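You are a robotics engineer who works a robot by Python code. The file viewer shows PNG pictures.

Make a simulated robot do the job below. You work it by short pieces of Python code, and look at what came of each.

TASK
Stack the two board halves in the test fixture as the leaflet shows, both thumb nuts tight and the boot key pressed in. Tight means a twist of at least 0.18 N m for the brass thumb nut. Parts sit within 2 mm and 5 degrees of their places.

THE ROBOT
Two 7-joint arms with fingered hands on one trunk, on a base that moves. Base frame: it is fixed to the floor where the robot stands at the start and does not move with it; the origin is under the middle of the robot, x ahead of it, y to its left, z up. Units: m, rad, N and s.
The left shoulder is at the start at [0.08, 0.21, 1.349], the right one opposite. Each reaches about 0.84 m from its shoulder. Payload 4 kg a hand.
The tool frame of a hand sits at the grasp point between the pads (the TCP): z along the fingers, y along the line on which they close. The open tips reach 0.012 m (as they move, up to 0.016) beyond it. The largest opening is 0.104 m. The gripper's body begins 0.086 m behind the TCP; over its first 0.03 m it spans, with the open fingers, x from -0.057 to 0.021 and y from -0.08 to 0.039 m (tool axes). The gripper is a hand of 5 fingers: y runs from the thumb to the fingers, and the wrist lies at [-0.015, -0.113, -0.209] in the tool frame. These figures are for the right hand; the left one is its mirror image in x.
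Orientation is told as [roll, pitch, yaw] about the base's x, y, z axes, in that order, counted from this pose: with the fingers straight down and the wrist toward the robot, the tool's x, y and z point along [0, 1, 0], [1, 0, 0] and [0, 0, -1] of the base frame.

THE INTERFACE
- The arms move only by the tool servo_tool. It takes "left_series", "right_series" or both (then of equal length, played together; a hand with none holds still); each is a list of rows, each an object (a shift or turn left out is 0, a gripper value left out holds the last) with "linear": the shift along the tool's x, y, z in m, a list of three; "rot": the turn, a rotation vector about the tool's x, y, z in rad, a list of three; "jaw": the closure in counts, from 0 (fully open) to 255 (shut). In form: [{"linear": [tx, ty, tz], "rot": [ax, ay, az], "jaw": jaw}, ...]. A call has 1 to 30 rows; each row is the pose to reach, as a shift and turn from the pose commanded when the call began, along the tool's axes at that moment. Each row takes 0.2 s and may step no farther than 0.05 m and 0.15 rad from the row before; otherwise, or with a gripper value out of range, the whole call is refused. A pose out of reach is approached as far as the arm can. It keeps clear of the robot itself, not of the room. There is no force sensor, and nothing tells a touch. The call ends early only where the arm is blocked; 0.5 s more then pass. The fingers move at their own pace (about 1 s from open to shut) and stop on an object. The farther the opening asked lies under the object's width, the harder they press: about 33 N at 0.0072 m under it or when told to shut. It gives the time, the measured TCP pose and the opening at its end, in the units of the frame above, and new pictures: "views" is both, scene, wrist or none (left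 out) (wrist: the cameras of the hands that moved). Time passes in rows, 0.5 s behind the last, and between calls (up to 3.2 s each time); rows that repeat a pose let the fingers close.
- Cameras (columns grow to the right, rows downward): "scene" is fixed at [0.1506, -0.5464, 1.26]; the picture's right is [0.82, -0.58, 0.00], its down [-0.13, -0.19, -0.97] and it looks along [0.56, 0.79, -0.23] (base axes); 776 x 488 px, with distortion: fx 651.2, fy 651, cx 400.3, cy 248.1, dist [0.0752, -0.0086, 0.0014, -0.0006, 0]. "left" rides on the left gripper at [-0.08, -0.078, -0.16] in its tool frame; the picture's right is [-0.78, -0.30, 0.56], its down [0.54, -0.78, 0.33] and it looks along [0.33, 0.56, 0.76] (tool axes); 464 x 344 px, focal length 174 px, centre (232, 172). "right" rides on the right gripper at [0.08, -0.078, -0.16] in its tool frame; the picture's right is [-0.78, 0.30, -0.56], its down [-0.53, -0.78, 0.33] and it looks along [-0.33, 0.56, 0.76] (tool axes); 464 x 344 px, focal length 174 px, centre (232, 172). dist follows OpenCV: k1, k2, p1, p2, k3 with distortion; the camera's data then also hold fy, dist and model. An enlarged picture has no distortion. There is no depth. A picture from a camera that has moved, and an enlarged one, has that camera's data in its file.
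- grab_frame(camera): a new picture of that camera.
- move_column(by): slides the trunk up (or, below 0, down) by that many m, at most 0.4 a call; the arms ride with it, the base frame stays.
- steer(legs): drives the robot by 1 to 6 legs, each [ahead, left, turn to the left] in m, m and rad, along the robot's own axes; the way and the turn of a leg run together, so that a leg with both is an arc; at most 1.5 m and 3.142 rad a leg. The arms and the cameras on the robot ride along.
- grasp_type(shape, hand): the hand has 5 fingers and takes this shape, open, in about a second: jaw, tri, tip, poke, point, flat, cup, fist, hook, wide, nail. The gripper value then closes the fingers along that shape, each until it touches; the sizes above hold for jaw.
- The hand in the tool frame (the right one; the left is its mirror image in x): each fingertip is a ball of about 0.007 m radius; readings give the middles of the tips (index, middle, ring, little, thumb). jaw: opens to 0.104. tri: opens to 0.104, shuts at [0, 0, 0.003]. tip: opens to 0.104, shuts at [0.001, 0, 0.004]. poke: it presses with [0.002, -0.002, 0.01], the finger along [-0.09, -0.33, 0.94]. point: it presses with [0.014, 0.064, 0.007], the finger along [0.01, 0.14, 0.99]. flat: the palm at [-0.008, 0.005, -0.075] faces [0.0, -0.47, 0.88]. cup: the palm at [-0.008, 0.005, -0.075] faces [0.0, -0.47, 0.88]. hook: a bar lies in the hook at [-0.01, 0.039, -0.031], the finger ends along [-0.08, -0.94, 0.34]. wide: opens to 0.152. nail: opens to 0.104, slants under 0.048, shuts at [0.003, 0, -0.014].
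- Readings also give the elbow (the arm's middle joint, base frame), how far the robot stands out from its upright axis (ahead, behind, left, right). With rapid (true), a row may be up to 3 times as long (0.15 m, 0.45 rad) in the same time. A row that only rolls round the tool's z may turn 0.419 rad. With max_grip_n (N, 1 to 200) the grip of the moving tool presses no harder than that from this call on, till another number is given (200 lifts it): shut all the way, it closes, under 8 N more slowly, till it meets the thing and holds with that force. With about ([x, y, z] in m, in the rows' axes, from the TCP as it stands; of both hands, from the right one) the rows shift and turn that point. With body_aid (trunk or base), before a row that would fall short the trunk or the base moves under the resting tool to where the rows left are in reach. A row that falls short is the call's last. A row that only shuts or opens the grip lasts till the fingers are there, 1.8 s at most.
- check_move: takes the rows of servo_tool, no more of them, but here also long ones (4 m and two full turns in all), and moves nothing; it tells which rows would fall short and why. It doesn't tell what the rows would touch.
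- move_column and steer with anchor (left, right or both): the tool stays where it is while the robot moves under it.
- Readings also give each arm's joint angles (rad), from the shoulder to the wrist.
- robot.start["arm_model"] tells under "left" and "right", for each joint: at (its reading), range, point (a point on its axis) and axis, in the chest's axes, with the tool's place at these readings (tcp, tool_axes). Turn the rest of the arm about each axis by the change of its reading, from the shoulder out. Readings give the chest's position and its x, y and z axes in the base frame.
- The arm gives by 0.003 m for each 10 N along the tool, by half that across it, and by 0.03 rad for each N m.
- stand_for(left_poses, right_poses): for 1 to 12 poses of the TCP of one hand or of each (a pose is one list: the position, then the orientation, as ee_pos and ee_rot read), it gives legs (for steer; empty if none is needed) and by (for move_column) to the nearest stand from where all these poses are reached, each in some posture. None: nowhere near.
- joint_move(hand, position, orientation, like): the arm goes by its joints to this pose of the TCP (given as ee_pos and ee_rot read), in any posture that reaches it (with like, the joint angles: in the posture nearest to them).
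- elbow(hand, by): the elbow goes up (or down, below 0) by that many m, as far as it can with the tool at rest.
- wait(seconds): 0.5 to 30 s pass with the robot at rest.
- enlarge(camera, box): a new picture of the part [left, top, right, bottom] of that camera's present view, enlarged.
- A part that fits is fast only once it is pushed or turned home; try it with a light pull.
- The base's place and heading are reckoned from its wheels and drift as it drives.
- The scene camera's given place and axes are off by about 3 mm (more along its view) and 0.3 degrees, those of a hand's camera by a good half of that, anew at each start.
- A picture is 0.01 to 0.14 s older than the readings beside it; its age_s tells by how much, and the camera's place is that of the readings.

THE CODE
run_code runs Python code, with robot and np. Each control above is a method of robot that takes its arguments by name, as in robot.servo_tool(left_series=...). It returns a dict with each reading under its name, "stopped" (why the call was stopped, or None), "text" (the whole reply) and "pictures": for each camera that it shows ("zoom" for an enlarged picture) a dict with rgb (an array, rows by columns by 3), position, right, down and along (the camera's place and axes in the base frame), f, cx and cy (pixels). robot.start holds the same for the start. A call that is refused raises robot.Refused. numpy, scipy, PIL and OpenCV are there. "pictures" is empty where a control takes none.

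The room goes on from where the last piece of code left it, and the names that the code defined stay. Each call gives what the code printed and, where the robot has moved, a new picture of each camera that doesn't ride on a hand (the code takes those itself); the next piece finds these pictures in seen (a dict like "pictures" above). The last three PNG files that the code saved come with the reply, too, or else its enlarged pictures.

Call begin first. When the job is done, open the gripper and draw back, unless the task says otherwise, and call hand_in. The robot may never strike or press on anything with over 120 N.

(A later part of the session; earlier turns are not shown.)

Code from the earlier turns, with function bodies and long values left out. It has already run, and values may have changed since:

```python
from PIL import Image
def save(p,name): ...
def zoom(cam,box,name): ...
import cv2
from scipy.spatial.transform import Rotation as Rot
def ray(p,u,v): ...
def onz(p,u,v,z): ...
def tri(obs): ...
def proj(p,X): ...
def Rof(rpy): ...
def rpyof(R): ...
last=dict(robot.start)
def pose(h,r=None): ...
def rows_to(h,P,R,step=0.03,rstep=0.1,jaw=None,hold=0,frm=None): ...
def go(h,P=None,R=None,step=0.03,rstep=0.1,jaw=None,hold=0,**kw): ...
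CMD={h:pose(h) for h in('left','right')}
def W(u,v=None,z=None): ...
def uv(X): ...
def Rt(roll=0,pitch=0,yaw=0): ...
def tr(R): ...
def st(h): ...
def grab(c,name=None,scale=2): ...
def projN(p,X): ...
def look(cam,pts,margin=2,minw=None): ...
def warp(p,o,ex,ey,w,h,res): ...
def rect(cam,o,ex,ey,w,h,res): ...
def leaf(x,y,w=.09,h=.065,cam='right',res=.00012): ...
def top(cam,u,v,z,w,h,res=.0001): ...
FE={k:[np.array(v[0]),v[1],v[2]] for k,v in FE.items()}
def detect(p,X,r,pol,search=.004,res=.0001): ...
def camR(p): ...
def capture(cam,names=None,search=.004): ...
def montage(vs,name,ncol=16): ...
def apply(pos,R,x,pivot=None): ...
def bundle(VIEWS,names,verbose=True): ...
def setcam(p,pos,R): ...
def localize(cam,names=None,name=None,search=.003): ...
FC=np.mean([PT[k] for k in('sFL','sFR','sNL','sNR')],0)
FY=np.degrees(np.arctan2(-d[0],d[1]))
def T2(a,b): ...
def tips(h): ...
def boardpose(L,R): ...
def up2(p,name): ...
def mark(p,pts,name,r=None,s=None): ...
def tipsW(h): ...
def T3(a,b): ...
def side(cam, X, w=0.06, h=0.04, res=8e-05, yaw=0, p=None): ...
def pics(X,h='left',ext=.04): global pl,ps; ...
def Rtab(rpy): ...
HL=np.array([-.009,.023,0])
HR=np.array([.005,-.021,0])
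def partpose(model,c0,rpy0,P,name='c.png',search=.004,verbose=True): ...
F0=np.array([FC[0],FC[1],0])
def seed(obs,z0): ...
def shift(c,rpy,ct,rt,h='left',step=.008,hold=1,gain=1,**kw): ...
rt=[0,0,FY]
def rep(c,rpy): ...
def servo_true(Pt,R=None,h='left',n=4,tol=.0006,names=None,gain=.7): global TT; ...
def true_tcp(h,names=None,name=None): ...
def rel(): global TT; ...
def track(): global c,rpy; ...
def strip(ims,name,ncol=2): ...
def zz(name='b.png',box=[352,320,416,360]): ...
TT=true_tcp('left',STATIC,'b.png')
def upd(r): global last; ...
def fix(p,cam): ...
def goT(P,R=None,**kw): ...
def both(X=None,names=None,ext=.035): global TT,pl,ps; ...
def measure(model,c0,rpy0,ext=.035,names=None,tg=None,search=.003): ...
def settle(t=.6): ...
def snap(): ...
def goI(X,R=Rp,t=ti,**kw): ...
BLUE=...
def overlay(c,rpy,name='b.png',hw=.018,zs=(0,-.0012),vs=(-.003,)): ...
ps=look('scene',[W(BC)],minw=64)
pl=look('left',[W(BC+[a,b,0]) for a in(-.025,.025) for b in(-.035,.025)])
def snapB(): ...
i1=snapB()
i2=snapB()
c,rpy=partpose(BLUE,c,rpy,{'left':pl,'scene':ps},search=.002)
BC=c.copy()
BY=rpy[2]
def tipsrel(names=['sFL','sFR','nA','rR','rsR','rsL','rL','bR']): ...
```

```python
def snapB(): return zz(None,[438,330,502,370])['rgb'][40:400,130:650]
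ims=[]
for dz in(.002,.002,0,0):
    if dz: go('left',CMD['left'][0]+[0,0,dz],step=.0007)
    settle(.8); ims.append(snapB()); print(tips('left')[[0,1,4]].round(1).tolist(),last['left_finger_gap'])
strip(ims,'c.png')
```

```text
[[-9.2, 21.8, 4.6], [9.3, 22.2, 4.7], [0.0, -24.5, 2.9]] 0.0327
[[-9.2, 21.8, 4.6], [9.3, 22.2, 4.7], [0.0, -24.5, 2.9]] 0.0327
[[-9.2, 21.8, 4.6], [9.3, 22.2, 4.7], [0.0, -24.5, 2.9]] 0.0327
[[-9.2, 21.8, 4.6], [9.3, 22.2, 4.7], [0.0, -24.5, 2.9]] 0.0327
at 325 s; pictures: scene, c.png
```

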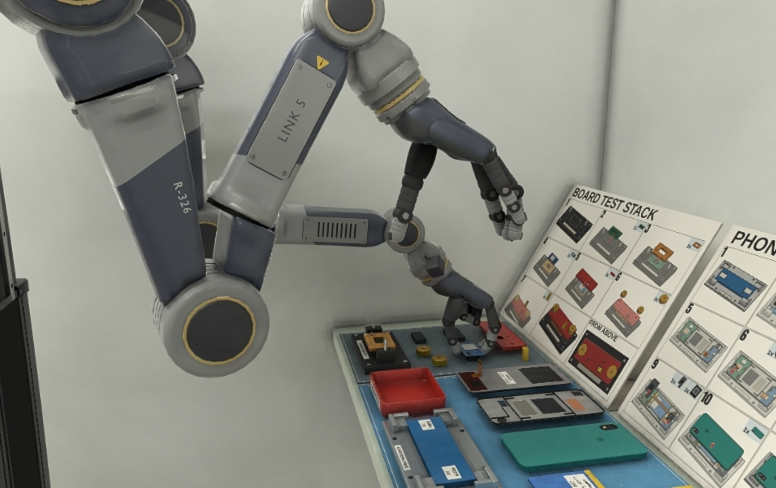

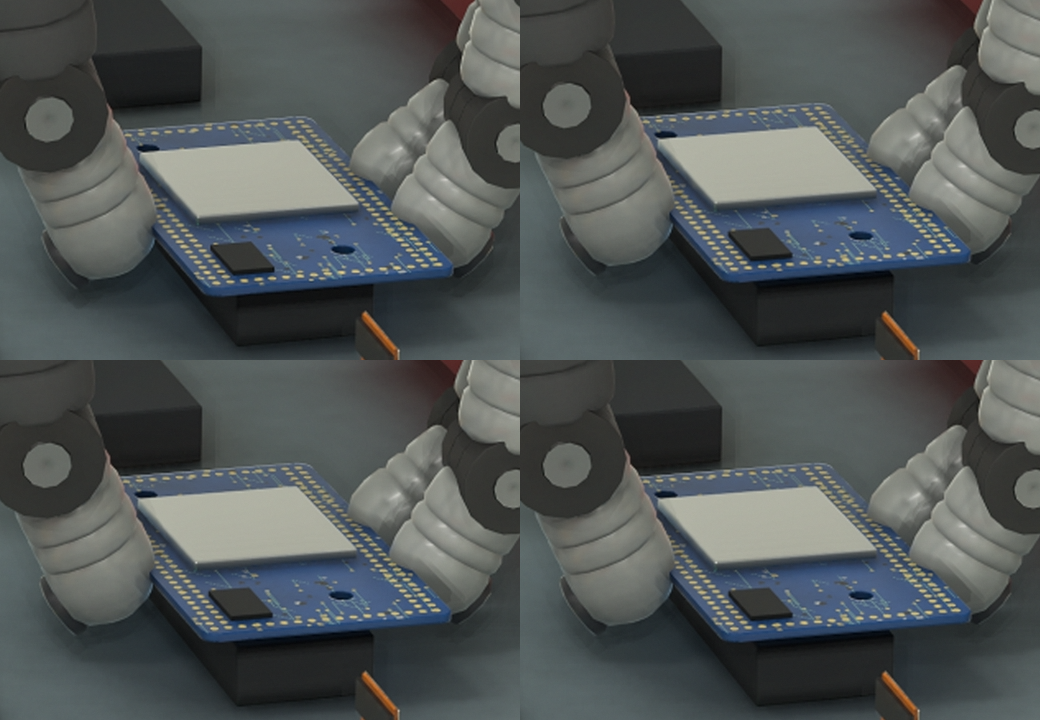

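```python
R_=CMD['left'][1]
goT([.693,.552,.855],step=.004)
goT([.66,.5885,.873],Rt(0,-.9,FY),step=.008)
goT([FC[0]+.002,.5885,.873],step=.008); settle()
print(last['left_finger_gap'])
BLUEH=dict(main=[('L',HL,.0015,-1,('scene',)),('R',HR,.0015,-1,('scene','left'))],fine=BLUE['fine'])
both(F0+[0,0,.869])
c,rpy=partpose(dict(main=BLUEH['main']),uv(TT[0])+[-.0014,-.001,-.0038],[0,0,FY],{'left':pl,'scene':ps},search=.004)
c,rpy=partpose(BLUEH,c,rpy,{'left':pl,'scene':ps},search=.002); rep(c,rpy)
```

```text
0.0298
left loc n 7 shift uvz mm [ 1.59 -0.49 -0.35] rot mrad [-0.4  0.6  0.6] med err 0.05 {}
tcp true [542.57 588.34 872.94] [-0.11 -0.91 -0.05] cmd [542.56 589.7  872.4 ] gap 0.0298
part c [540.73 587.6  869.4 ] rpy [1.51 0.16 0.66] res [('Ls', 0.0), ('Rl', 0.05), ('Rs', 0.05)]
part c [540.73 587.67 869.37] rpy [ 1.66 -0.27  0.68] res [('Ls', 0.02), ('Rl', 0.07), ('Rs', 0.06), ('pl', 0.08), ('pl', 0.01), ('pl', 0.01), ('pl', 0.05), ('pl', 0.03), ('pl', 0.05), ('pl', 0.06)]
[-1.07  0.25 11.49]
[-0.41  0.47 10.29]
at 332 s; pictures: scene, a.png, b.png, c.png
```

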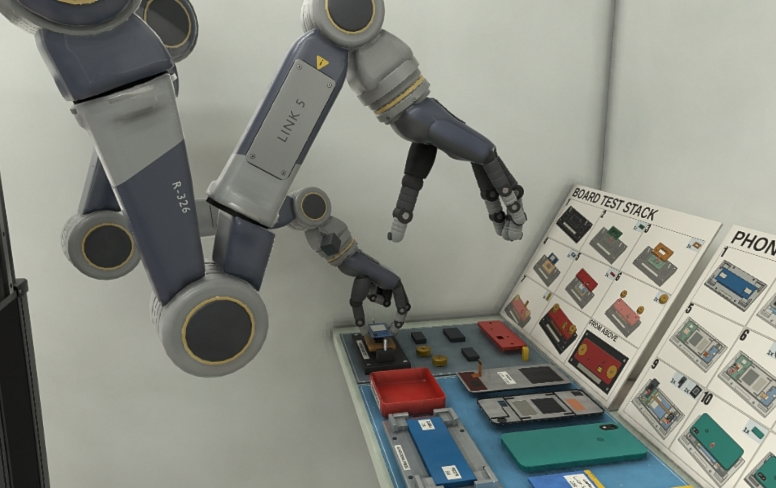

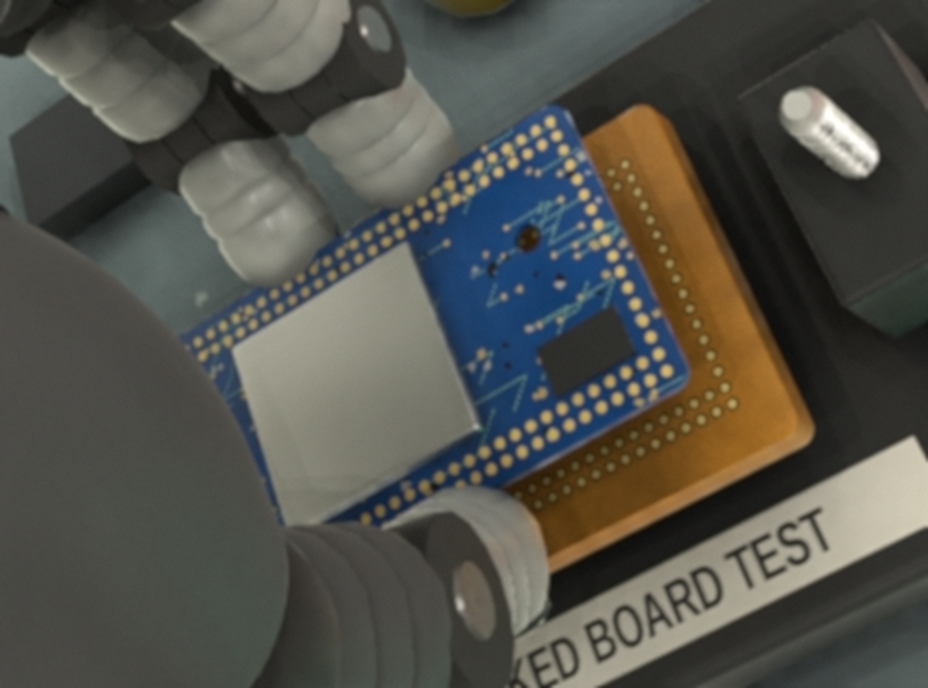

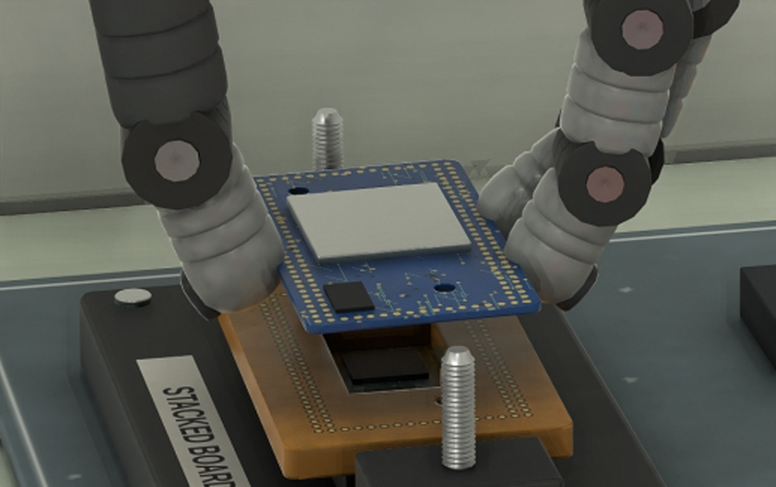

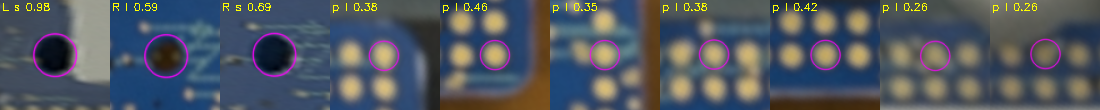

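```python
ct=F0+[0,0,.8607]; shift(c,rpy,ct,rt,step=.002); settle()
c,rpy=measure(BLUEH,ct,rt,search=.002)
```

```text
left loc n 7 shift uvz mm [0.67 0.7  0.22] rot mrad [-0.4 -0.6 -0.7] med err 0.04 {}
tcp true [544.19 588.69 864.42] [-1.49 -0.47 -1.04] cmd [543.33 589.37 863.66] gap 0.031
part c [542.55 588.15 861.14] rpy [-0.89  0.96 -0.55] res [('Ls', 0.06), ('Rl', 0.08), ('Rs', 0.09), ('pl', 0.07), ('pl', 0.01), ('pl', 0.03), ('pl', 0.04), ('pl', 0.04), ('pl', 0.1), ('pl', 0.04)]
L hole-target mm [1.24 0.93 2.44]
R hole-target mm [0.95 0.85 2.88]
at 334 s; pictures: scene, a.png, b.png, c.png
```

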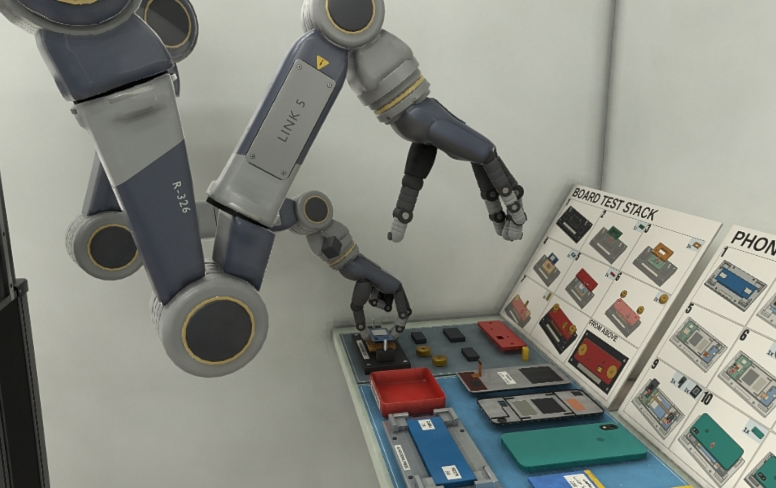

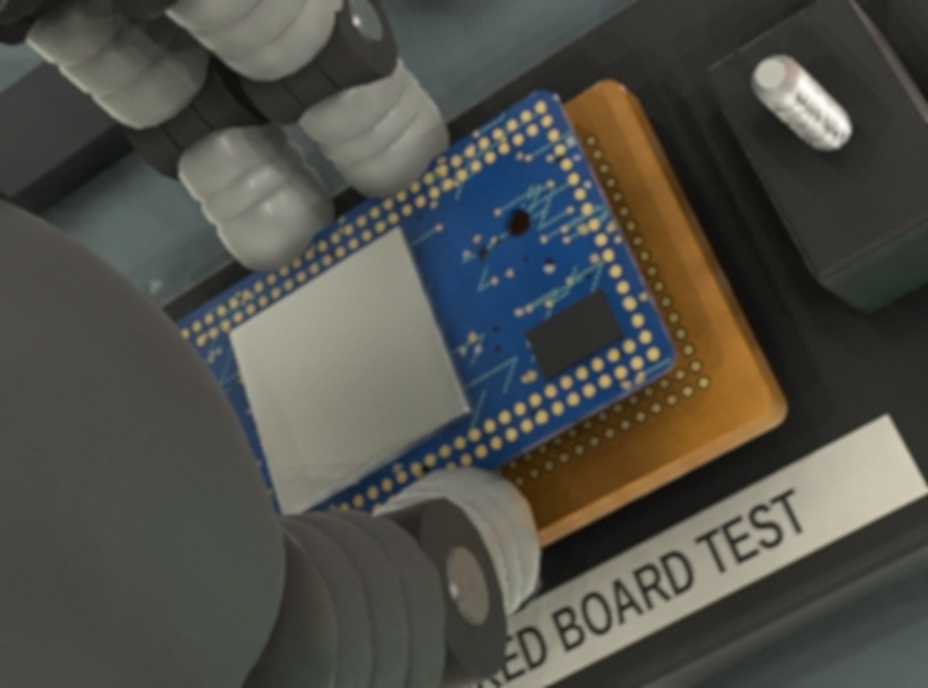

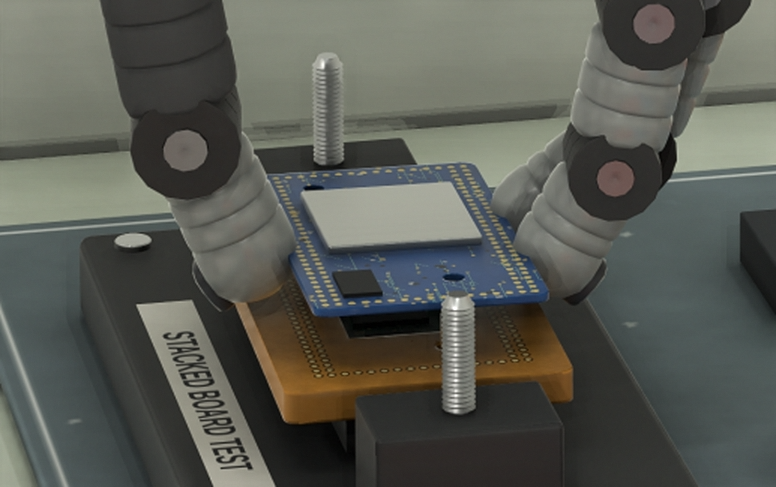

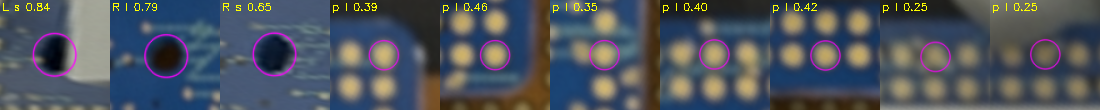

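```python
go('left',CMD['left'][0]+W(-.0009,-.0008,-.0004),step=.0004); settle()
c,rpy=measure(BLUEH,F0+[0,0,.8607],rpy,search=.002)
```

```text
left loc n 7 shift uvz mm [0.9  0.53 0.46] rot mrad [-0.2 -1.2 -0.2] med err 0.02 {}
tcp true [543.86 588.02 863.86] [-1.52 -0.48 -1.05] cmd [542.43 588.57 863.26] gap 0.0303
part c [542.04 587.99 860.37] rpy [-1.08  0.41 -1.65] res [('Ls', 0.03), ('Rl', 0.06), ('Rs', 0.1), ('pl', 0.09), ('pl', 0.03), ('pl', 0.02), ('pl', 0.05), ('pl', 0.03), ('pl', 0.08), ('pl', 0.06)]
L hole-target mm [1.18 0.93 1.5 ]
R hole-target mm [0.04 0.59 2.23]
at 336 s; pictures: scene, a.png, b.png, c.png
```

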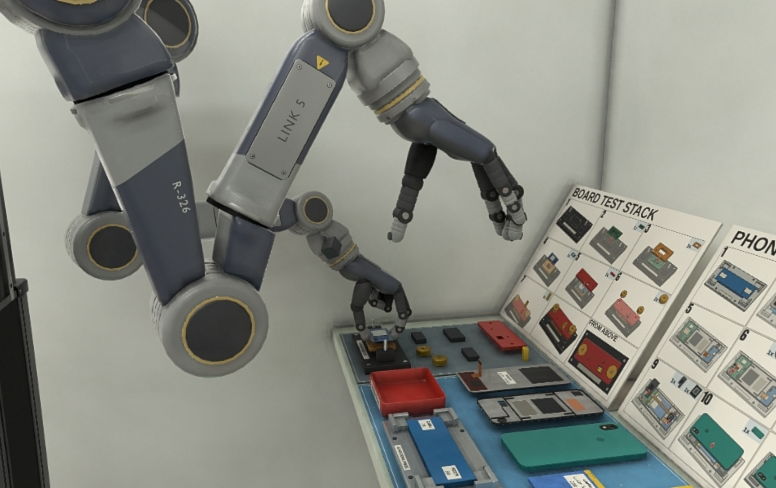

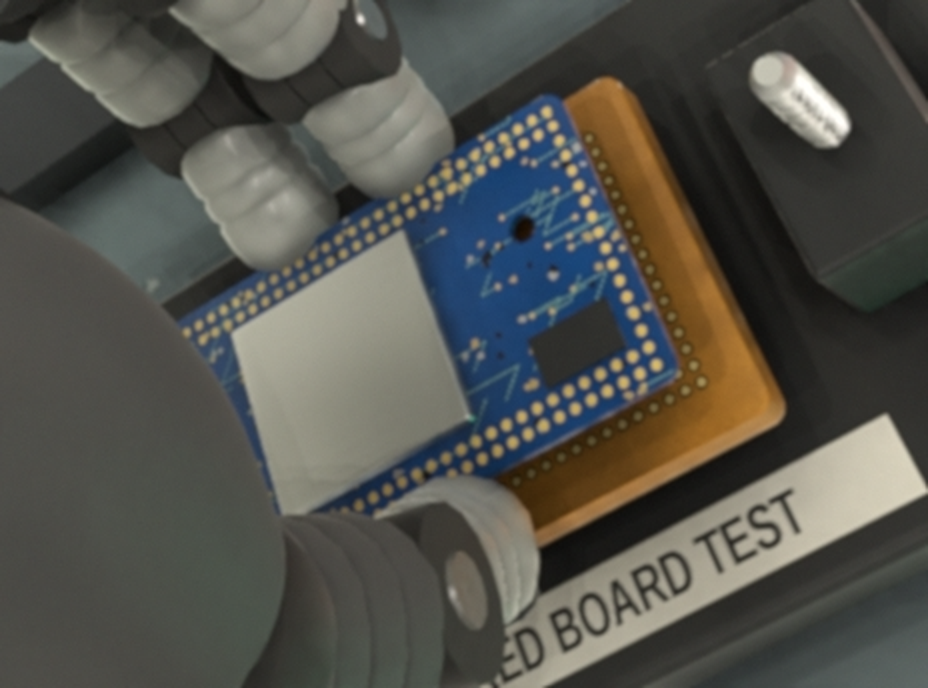

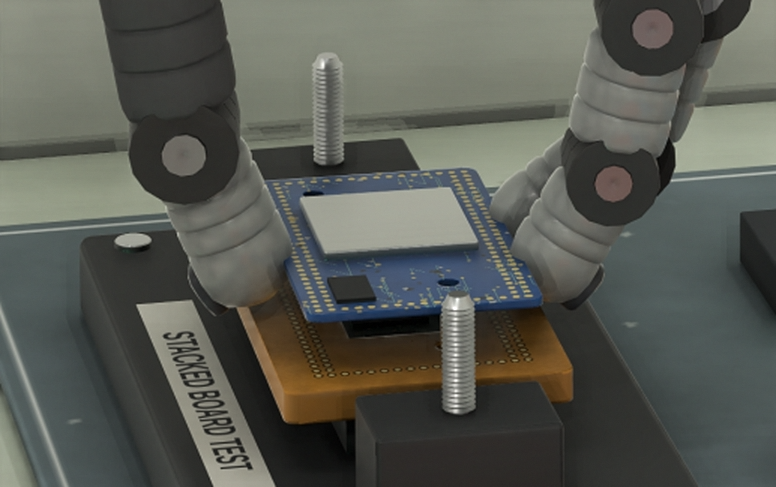

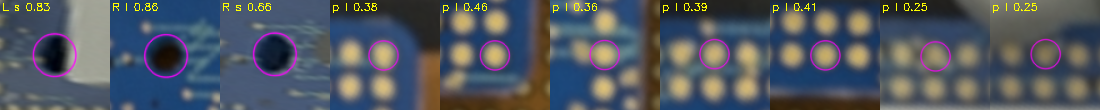

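```python
go('left',CMD['left'][0]+W(0,0,.0009),step=.0004); settle()
c,rpy=measure(BLUEH,F0+[0,0,.8612],rpy,search=.002)
```

```text
left loc n 7 shift uvz mm [0.92 0.53 0.44] rot mrad [-0.2 -1.1 -0.1] med err 0.04 {}
tcp true [543.57 587.45 864.23] [-1.52 -0.47 -1.05] cmd [542.43 588.57 864.16] gap 0.031
part c [541.87 587.26 860.96] rpy [-1.1   0.88 -1.4 ] res [('Ls', 0.04), ('Rl', 0.11), ('Rs', 0.14), ('pl', 0.06), ('pl', 0.01), ('pl', 0.03), ('pl', 0.07), ('pl', 0.04), ('pl', 0.08), ('pl', 0.07)]
L hole-target mm [0.9  0.17 2.15]
R hole-target mm [-0.03 -0.11  2.78]
at 337 s; pictures: scene, a.png, b.png, c.png
```

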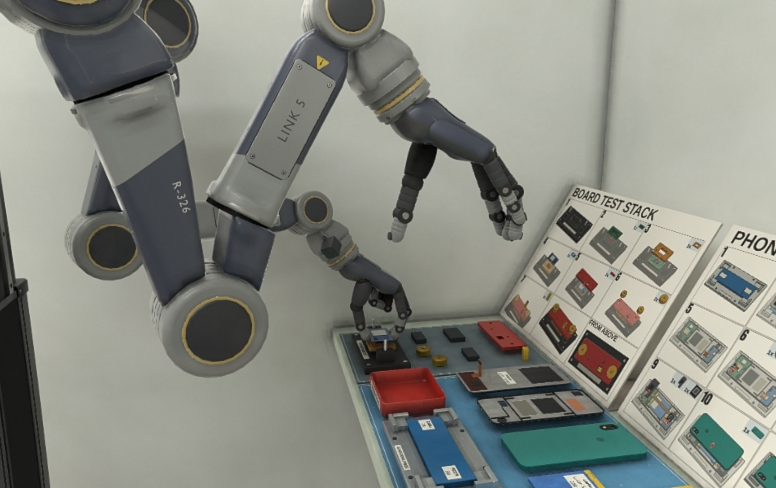

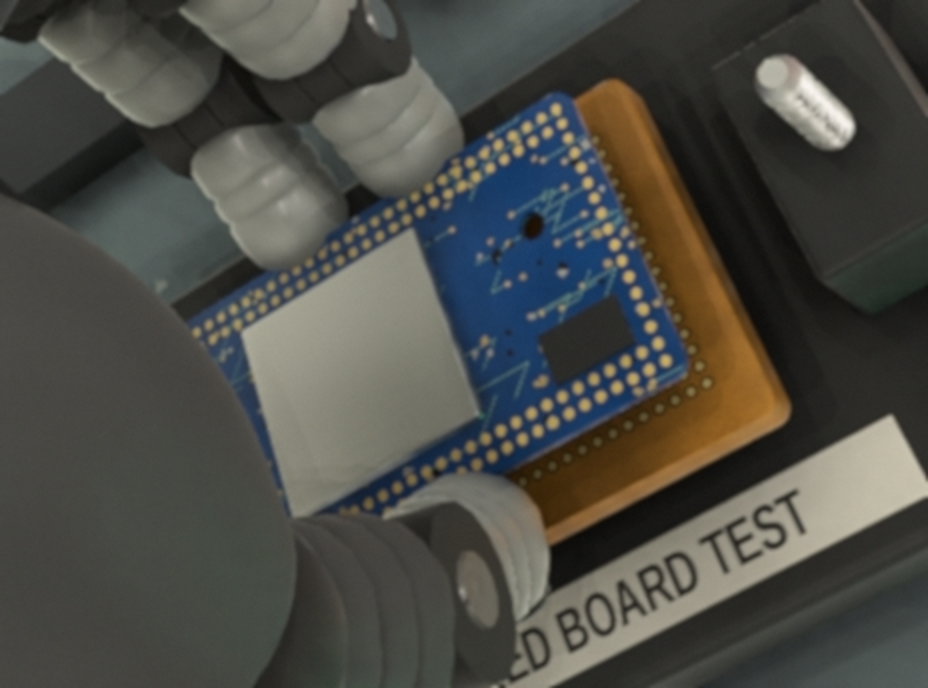

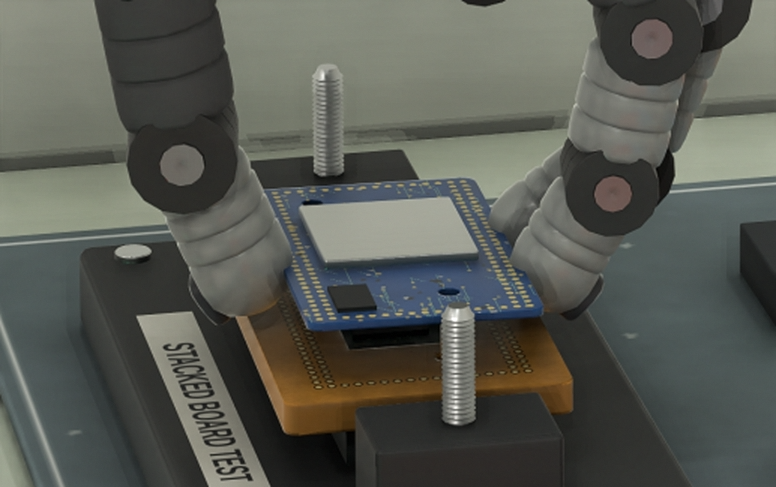

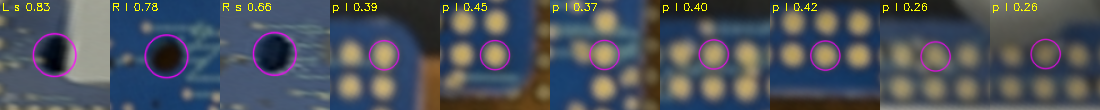

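```python
ct=F0+[0,0,c[2]]; shift(c,rpy,ct,[-.2,.4,FY],step=.0003); settle()
c,rpy=measure(BLUEH,ct,rt,search=.002)
```

```text
left loc n 7 shift uvz mm [ 1.56 -0.05 -0.38] rot mrad [-0.2 -0.9  0.2] med err 0.02 {}
tcp true [543.21 587.6  864.96] [-0.76 -1.39  0.14] cmd [541.96 588.54 864.18] gap 0.031
part c [541.57 587.41 861.66] rpy [-0.39 -0.07 -0.17] res [('Ls', 0.03), ('Rl', 0.05), ('Rs', 0.09), ('pl', 0.07), ('pl', 0.02), ('pl', 0.02), ('pl', 0.04), ('pl', 0.03), ('pl', 0.07), ('pl', 0.07)]
L hole-target mm [0.11 0.13 3.  ]
R hole-target mm [0.11 0.13 3.31]
at 339 s; pictures: scene, a.png, b.png, c.png
```

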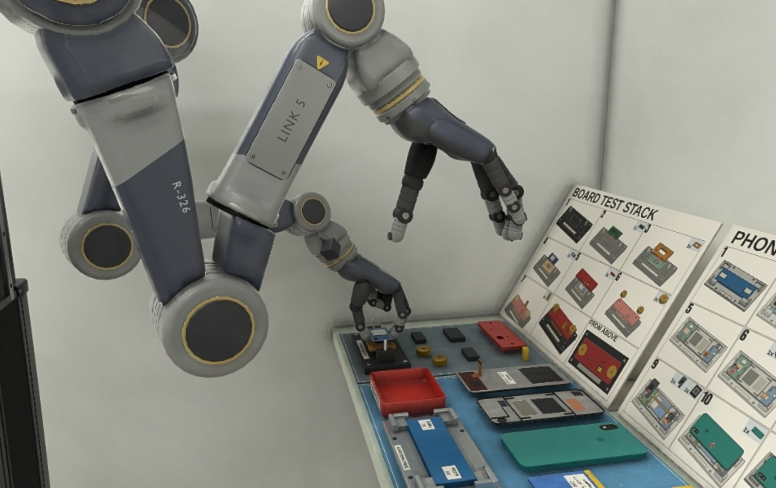

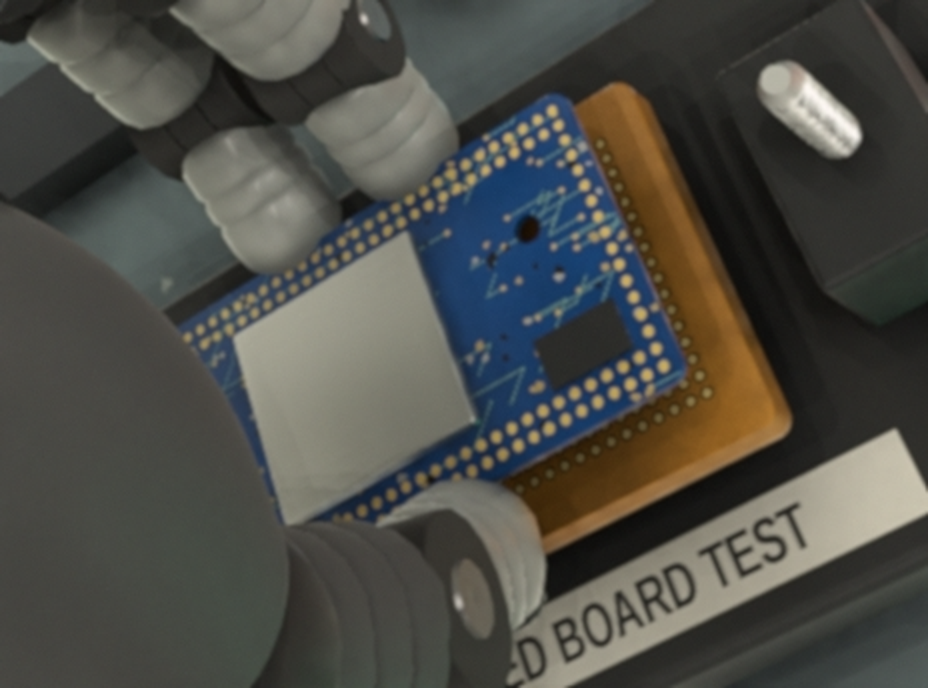

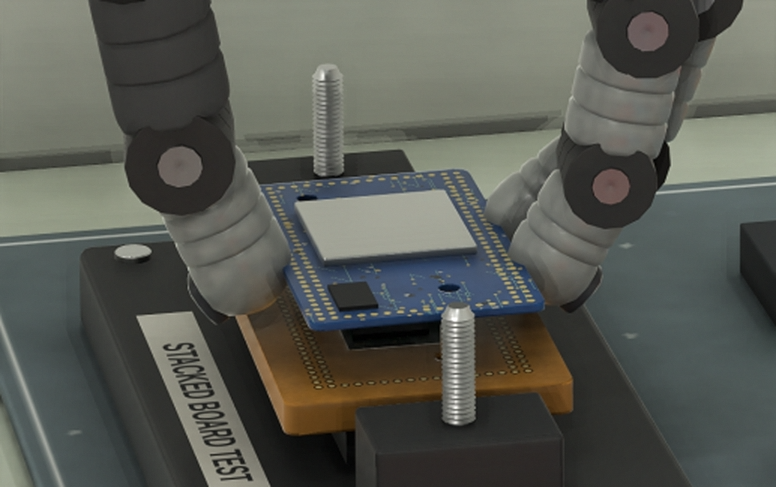

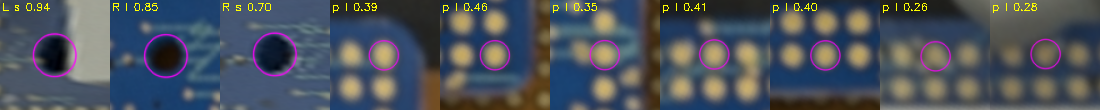

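```python
go('left',CMD['left'][0]+W(0,0,-.0034),step=.0005); settle()
c,rpy=measure(BLUEH,F0+[0,0,.8583],rt,search=.001)
```

```text
left loc n 7 shift uvz mm [ 1.46 -0.04 -0.24] rot mrad [-1.3 -0.9 -0.5] med err 0.04 {}
tcp true [542.63 587.06 862.46] [-0.65 -1.48  0.15] cmd [541.96 588.54 860.78] gap 0.032
part c [540.91 586.32 859.42] rpy [ 0.03 -0.05  1.03] res [('Ls', 0.08), ('Rl', 0.08), ('Rs', 0.22), ('pl', 0.08), ('pl', 0.02), ('pl', 0.01), ('pl', 0.05), ('pl', 0.04), ('pl', 0.05), ('pl', 0.05)]
L hole-target mm [-1.03 -1.15  0.93]
R hole-target mm [-0.1  -0.85  0.92]
at 341 s; pictures: scene, a.png, b.png, c.png
```

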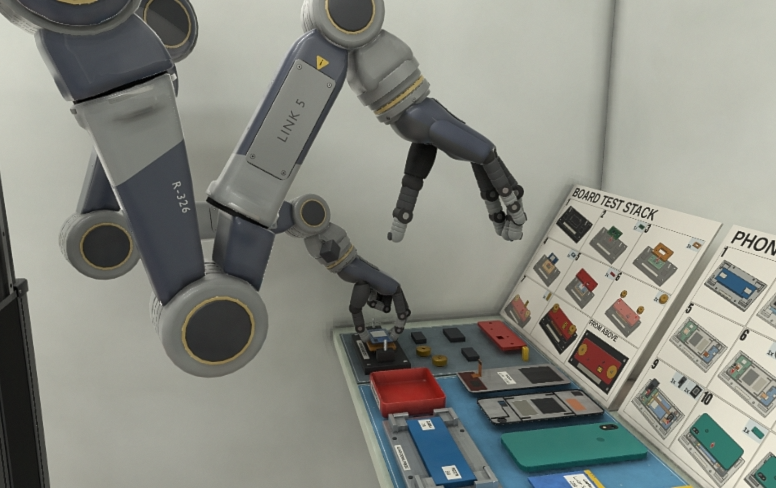

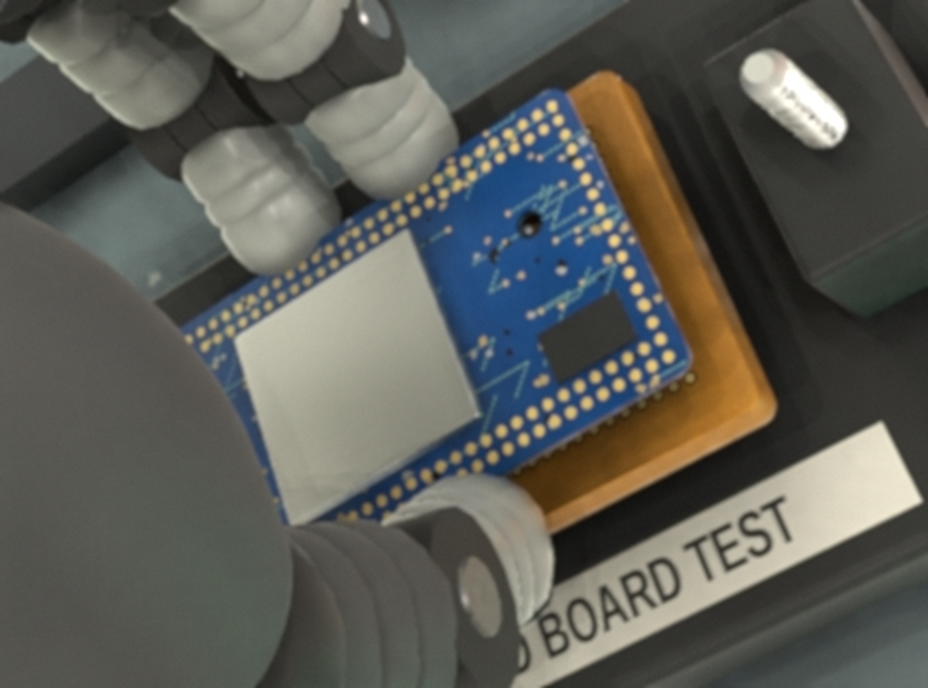

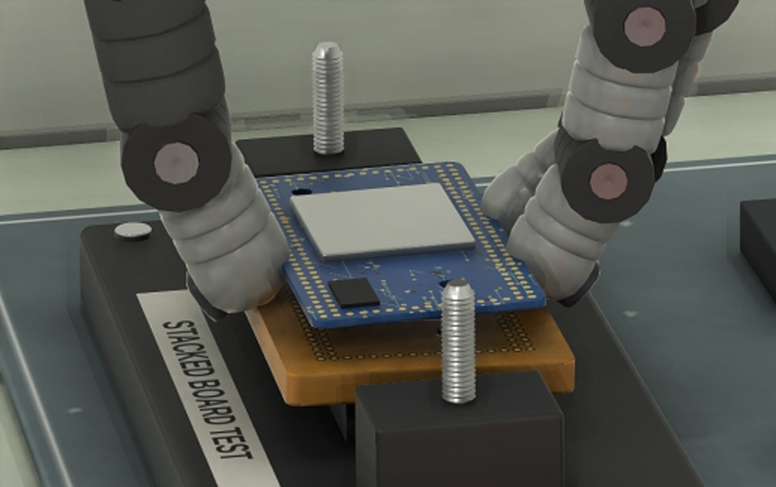

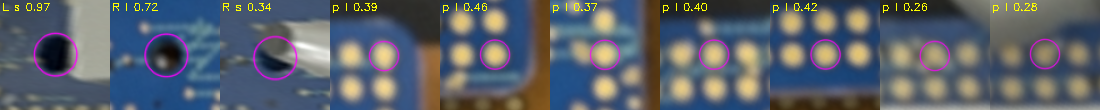

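```python
go('left',CMD['left'][0]+W(0,0,.0012),step=.0006)
P_,R_=CMD['left']
go('left',P_+W(.0004,.0008,0),Rot.from_euler('z',np.radians(-.8)).as_matrix()@R_,step=.0003); settle()
BL2=dict(main=[('L',HL,.0015,-1,('scene',)),('R',HR,.0015,-1,('left',))],fine=BLUE['fine'])
c,rpy=measure(BL2,F0+[0,0,.8596],rt,search=.0015)
```

```text
left loc n 7 shift uvz mm [0.3  0.73 0.94] rot mrad [ 0.4 -0.3 -1.3] med err 0.03 {}
tcp true [543.54 587.49 862.73] [-0.8  -1.33 -0.37] cmd [542.36 589.34 861.98] gap 0.0305
part c [541.71 586.85 859.23] rpy [-0.07 -0.67 -0.17] res [('Ls', 0.04), ('Rl', 0.1), ('pl', 0.09), ('pl', 0.03), ('pl', 0.01), ('pl', 0.03), ('pl', 0.03), ('pl', 0.1), ('pl', 0.05)]
L hole-target mm [ 0.25 -0.43  0.6 ]
R hole-target mm [ 0.25 -0.43  0.82]
at 343 s; pictures: scene, a.png, b.png, c.png
```

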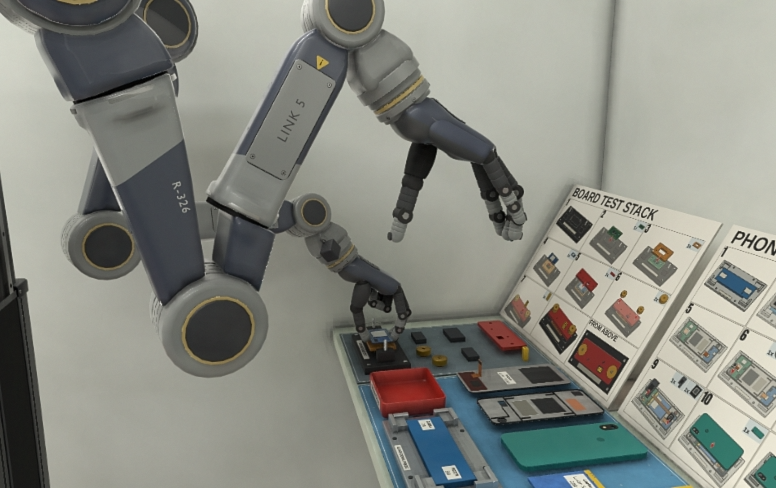

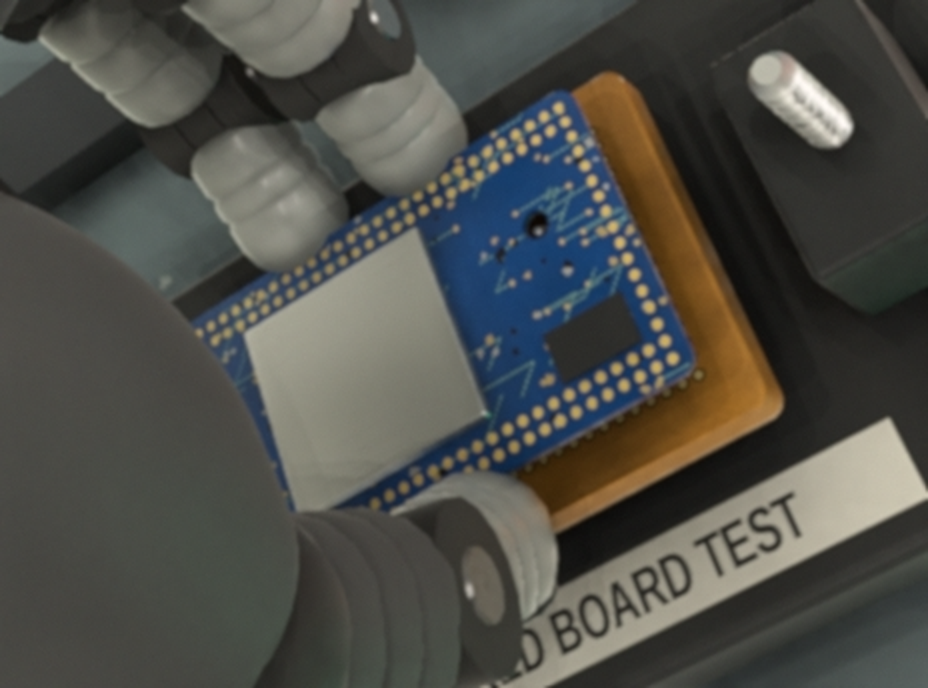

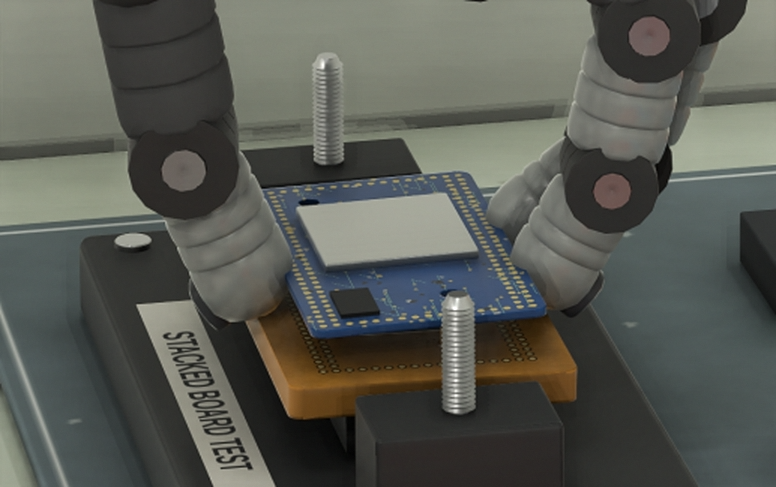

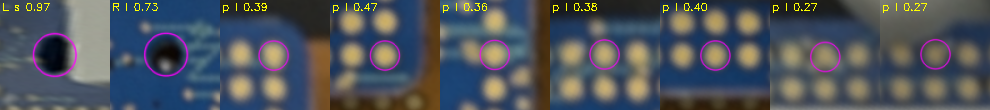

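```python
go('left',CMD['left'][0]+W(-.0001,.0003,-.0018),step=.0004); settle()
c,rpy=measure(BL2,F0+[0,0,.8582],rt,search=.001)
```

```text
left loc n 7 shift uvz mm [ 1.4  -0.73  0.22] rot mrad [-0.8 -1.5 -1.1] med err 0.03 {}
tcp true [543.51 589.   862.28] [-0.72 -1.38 -0.33] cmd [542.26 589.64 860.18] gap 0.0322
part c [539.06 587.19 862.42] rpy [-1.24  2.93 -0.34] res [('Rl', 0.18), ('pl', 0.04), ('pl', 0.13), ('pl', 0.12), ('pl', 0.37), ('pl', 0.2), ('pl', 0.04), ('pl', 0.34)]
L hole-target mm [-2.34 -0.06  3.89]
R hole-target mm [-2.44 -0.09  4.12]
at 345 s; pictures: scene, a.png, b.png, c.png
```

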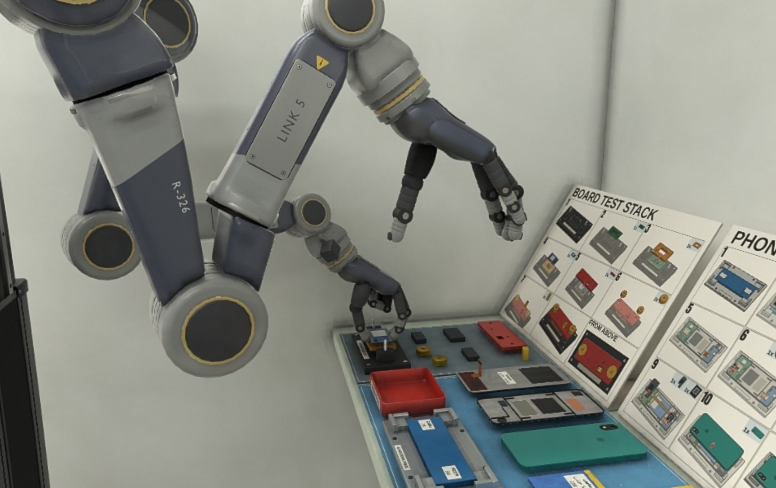

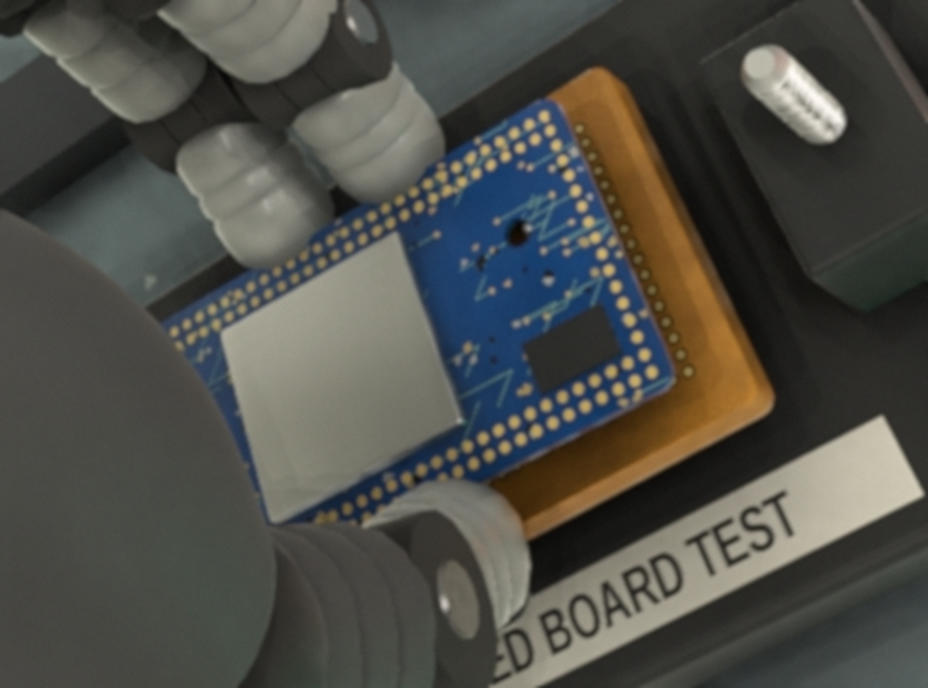

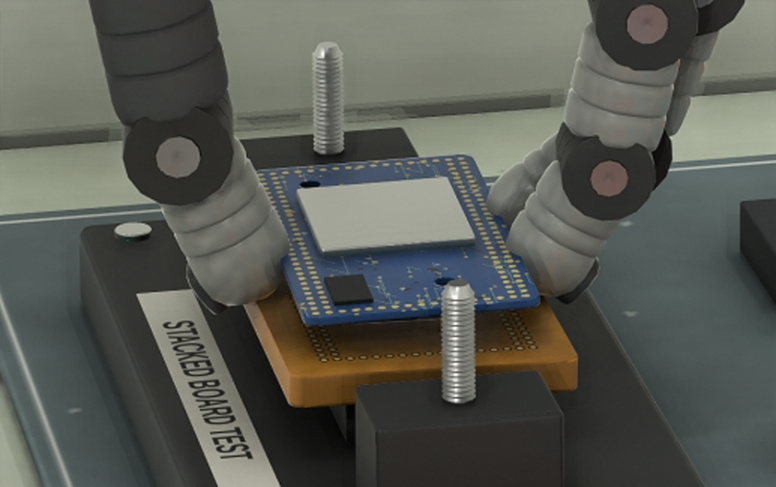

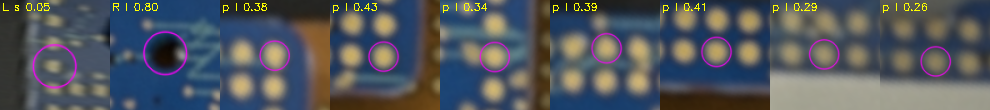

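```python
c,rpy=seed([(pl,(518,234),HR),(pl,(545,117),[.016,-.029,0]),(pl,(651,372),[-.016,-.029,0]),(ps,(311,184.5),HL),(ps,(445,282),HR)],np.r_[541,587,859,0,0,0])
c,rpy=partpose(BL2,c,rpy,{'left':pl,'scene':ps},search=.001); rep(c,rpy)
```

```text
[541.75 588.53 859.24   0.87  -0.04  -1.79] [0.1  0.06 0.07 0.05 0.06]
part c [541.7  588.51 859.24] rpy [ 0.96 -0.42 -1.62] res [('Ls', 0.03), ('Rl', 0.11), ('pl', 0.06), ('pl', 0.01), ('pl', 0.03), ('pl', 0.04), ('pl', 0.04), ('pl', 0.06), ('pl', 0.08)]
[0.83 1.45 1.06]
[-0.29  1.12  0.43]
at 345 s; pictures: c.png
```

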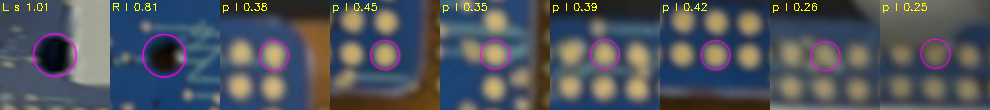

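```python
go('left',CMD['left'][0]+W(0,0,.0024),step=.0006); settle()
go('left',W(.54226,.5892,.8618),step=.0003); settle()
both(F0+[0,0,.859])
def fit2(c0,r0):
    c,rpy=partpose(dict(main=BL2['main']),c0,r0,{'left':pl,'scene':ps},search=.0025,verbose=False)
    c,rpy=partpose(BL2,c,rpy,{'left':pl,'scene':ps},search=.001); rep(c,rpy); return c,rpy
c,rpy=fit2(F0+[0,0,.8593],[0,0,FY])
```

```text
left loc n 7 shift uvz mm [0.32 0.5  0.14] rot mrad [-0.4  0.1  0.1] med err 0.04 {}
tcp true [543.74 588.52 863.57] [-0.81 -1.29 -0.36] cmd [542.26 589.2  861.8 ] gap 0.0335
part c [542.12 587.81 860.89] rpy [ 0.19  0.66 -0.27] res [('Ls', 0.04), ('Rl', 0.06), ('pl', 0.05), ('pl', 0.01), ('pl', 0.02), ('pl', 0.07), ('pl', 0.03), ('pl', 0.07), ('pl', 0.07)]
[0.71 0.55 2.57]
[0.63 0.53 2.27]
at 348 s; pictures: scene, a.png, b.png, c.png
```

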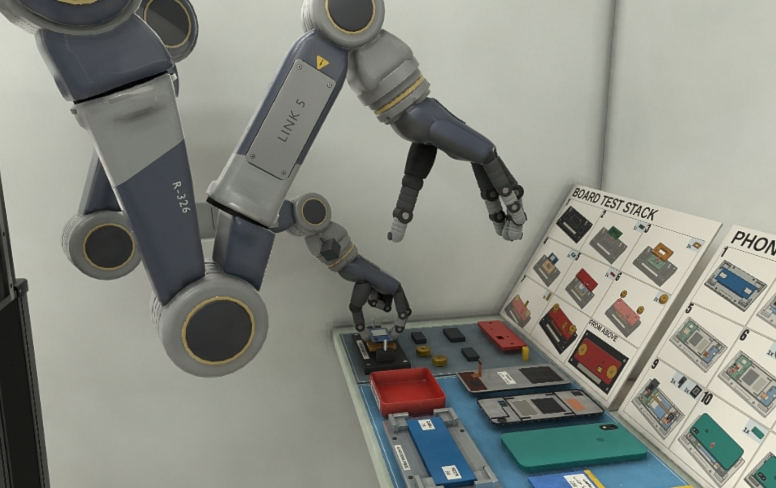

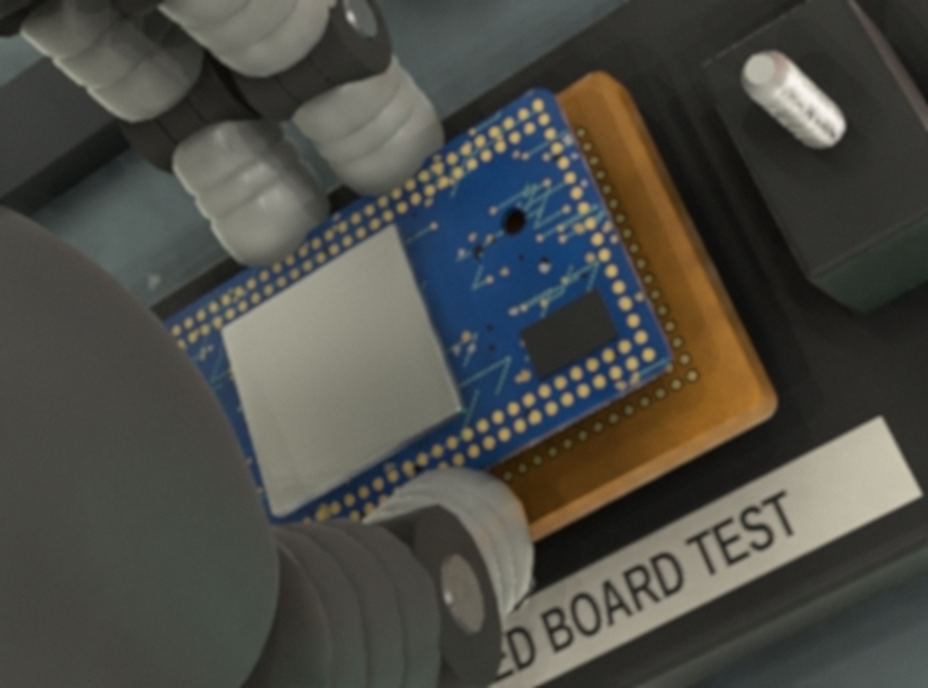

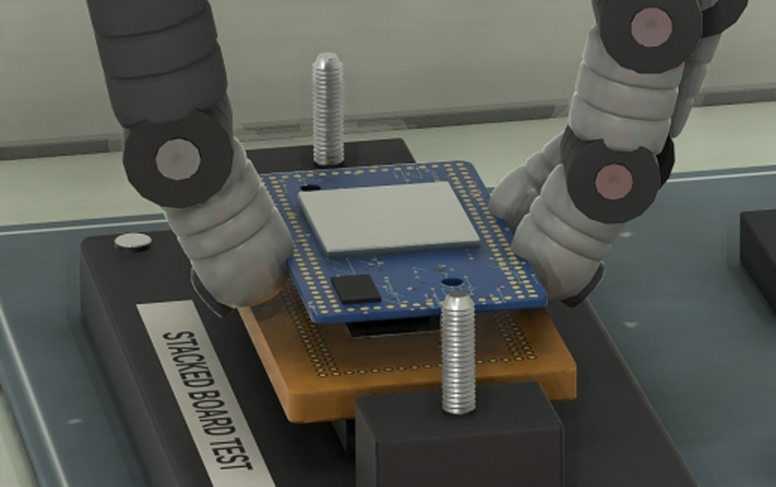

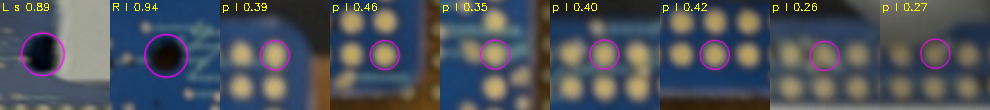

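```python
go('left',CMD['left'][0]+W(-.0005,-.0004,-.0003),step=.0003)
go('left',CMD['left'][0]+W(0,0,-.0011),step=.0003); settle()
both(F0+[0,0,.859]); c,rpy=fit2(F0+[0,0,.8594],[0,0,FY])
```

```text
left loc n 7 shift uvz mm [ 0.7   0.35 -0.32] rot mrad [-0.2  0.6 -0.5] med err 0.03 {}
tcp true [542.52 587.6  862.05] [-0.73 -1.44 -0.38] cmd [541.76 588.8  860.4 ] gap 0.0325
part c [540.79 587.32 859.15] rpy [ 0.32 -0.17 -1.28] res [('Ls', 0.04), ('Rl', 0.09), ('pl', 0.09), ('pl', 0.01), ('pl', 0.02), ('pl', 0.07), ('pl', 0.04), ('pl', 0.07), ('pl', 0.08)]
[-0.22  0.21  0.75]
[-1.08 -0.04  0.55]
at 351 s; pictures: scene, a.png, b.png, c.png
```

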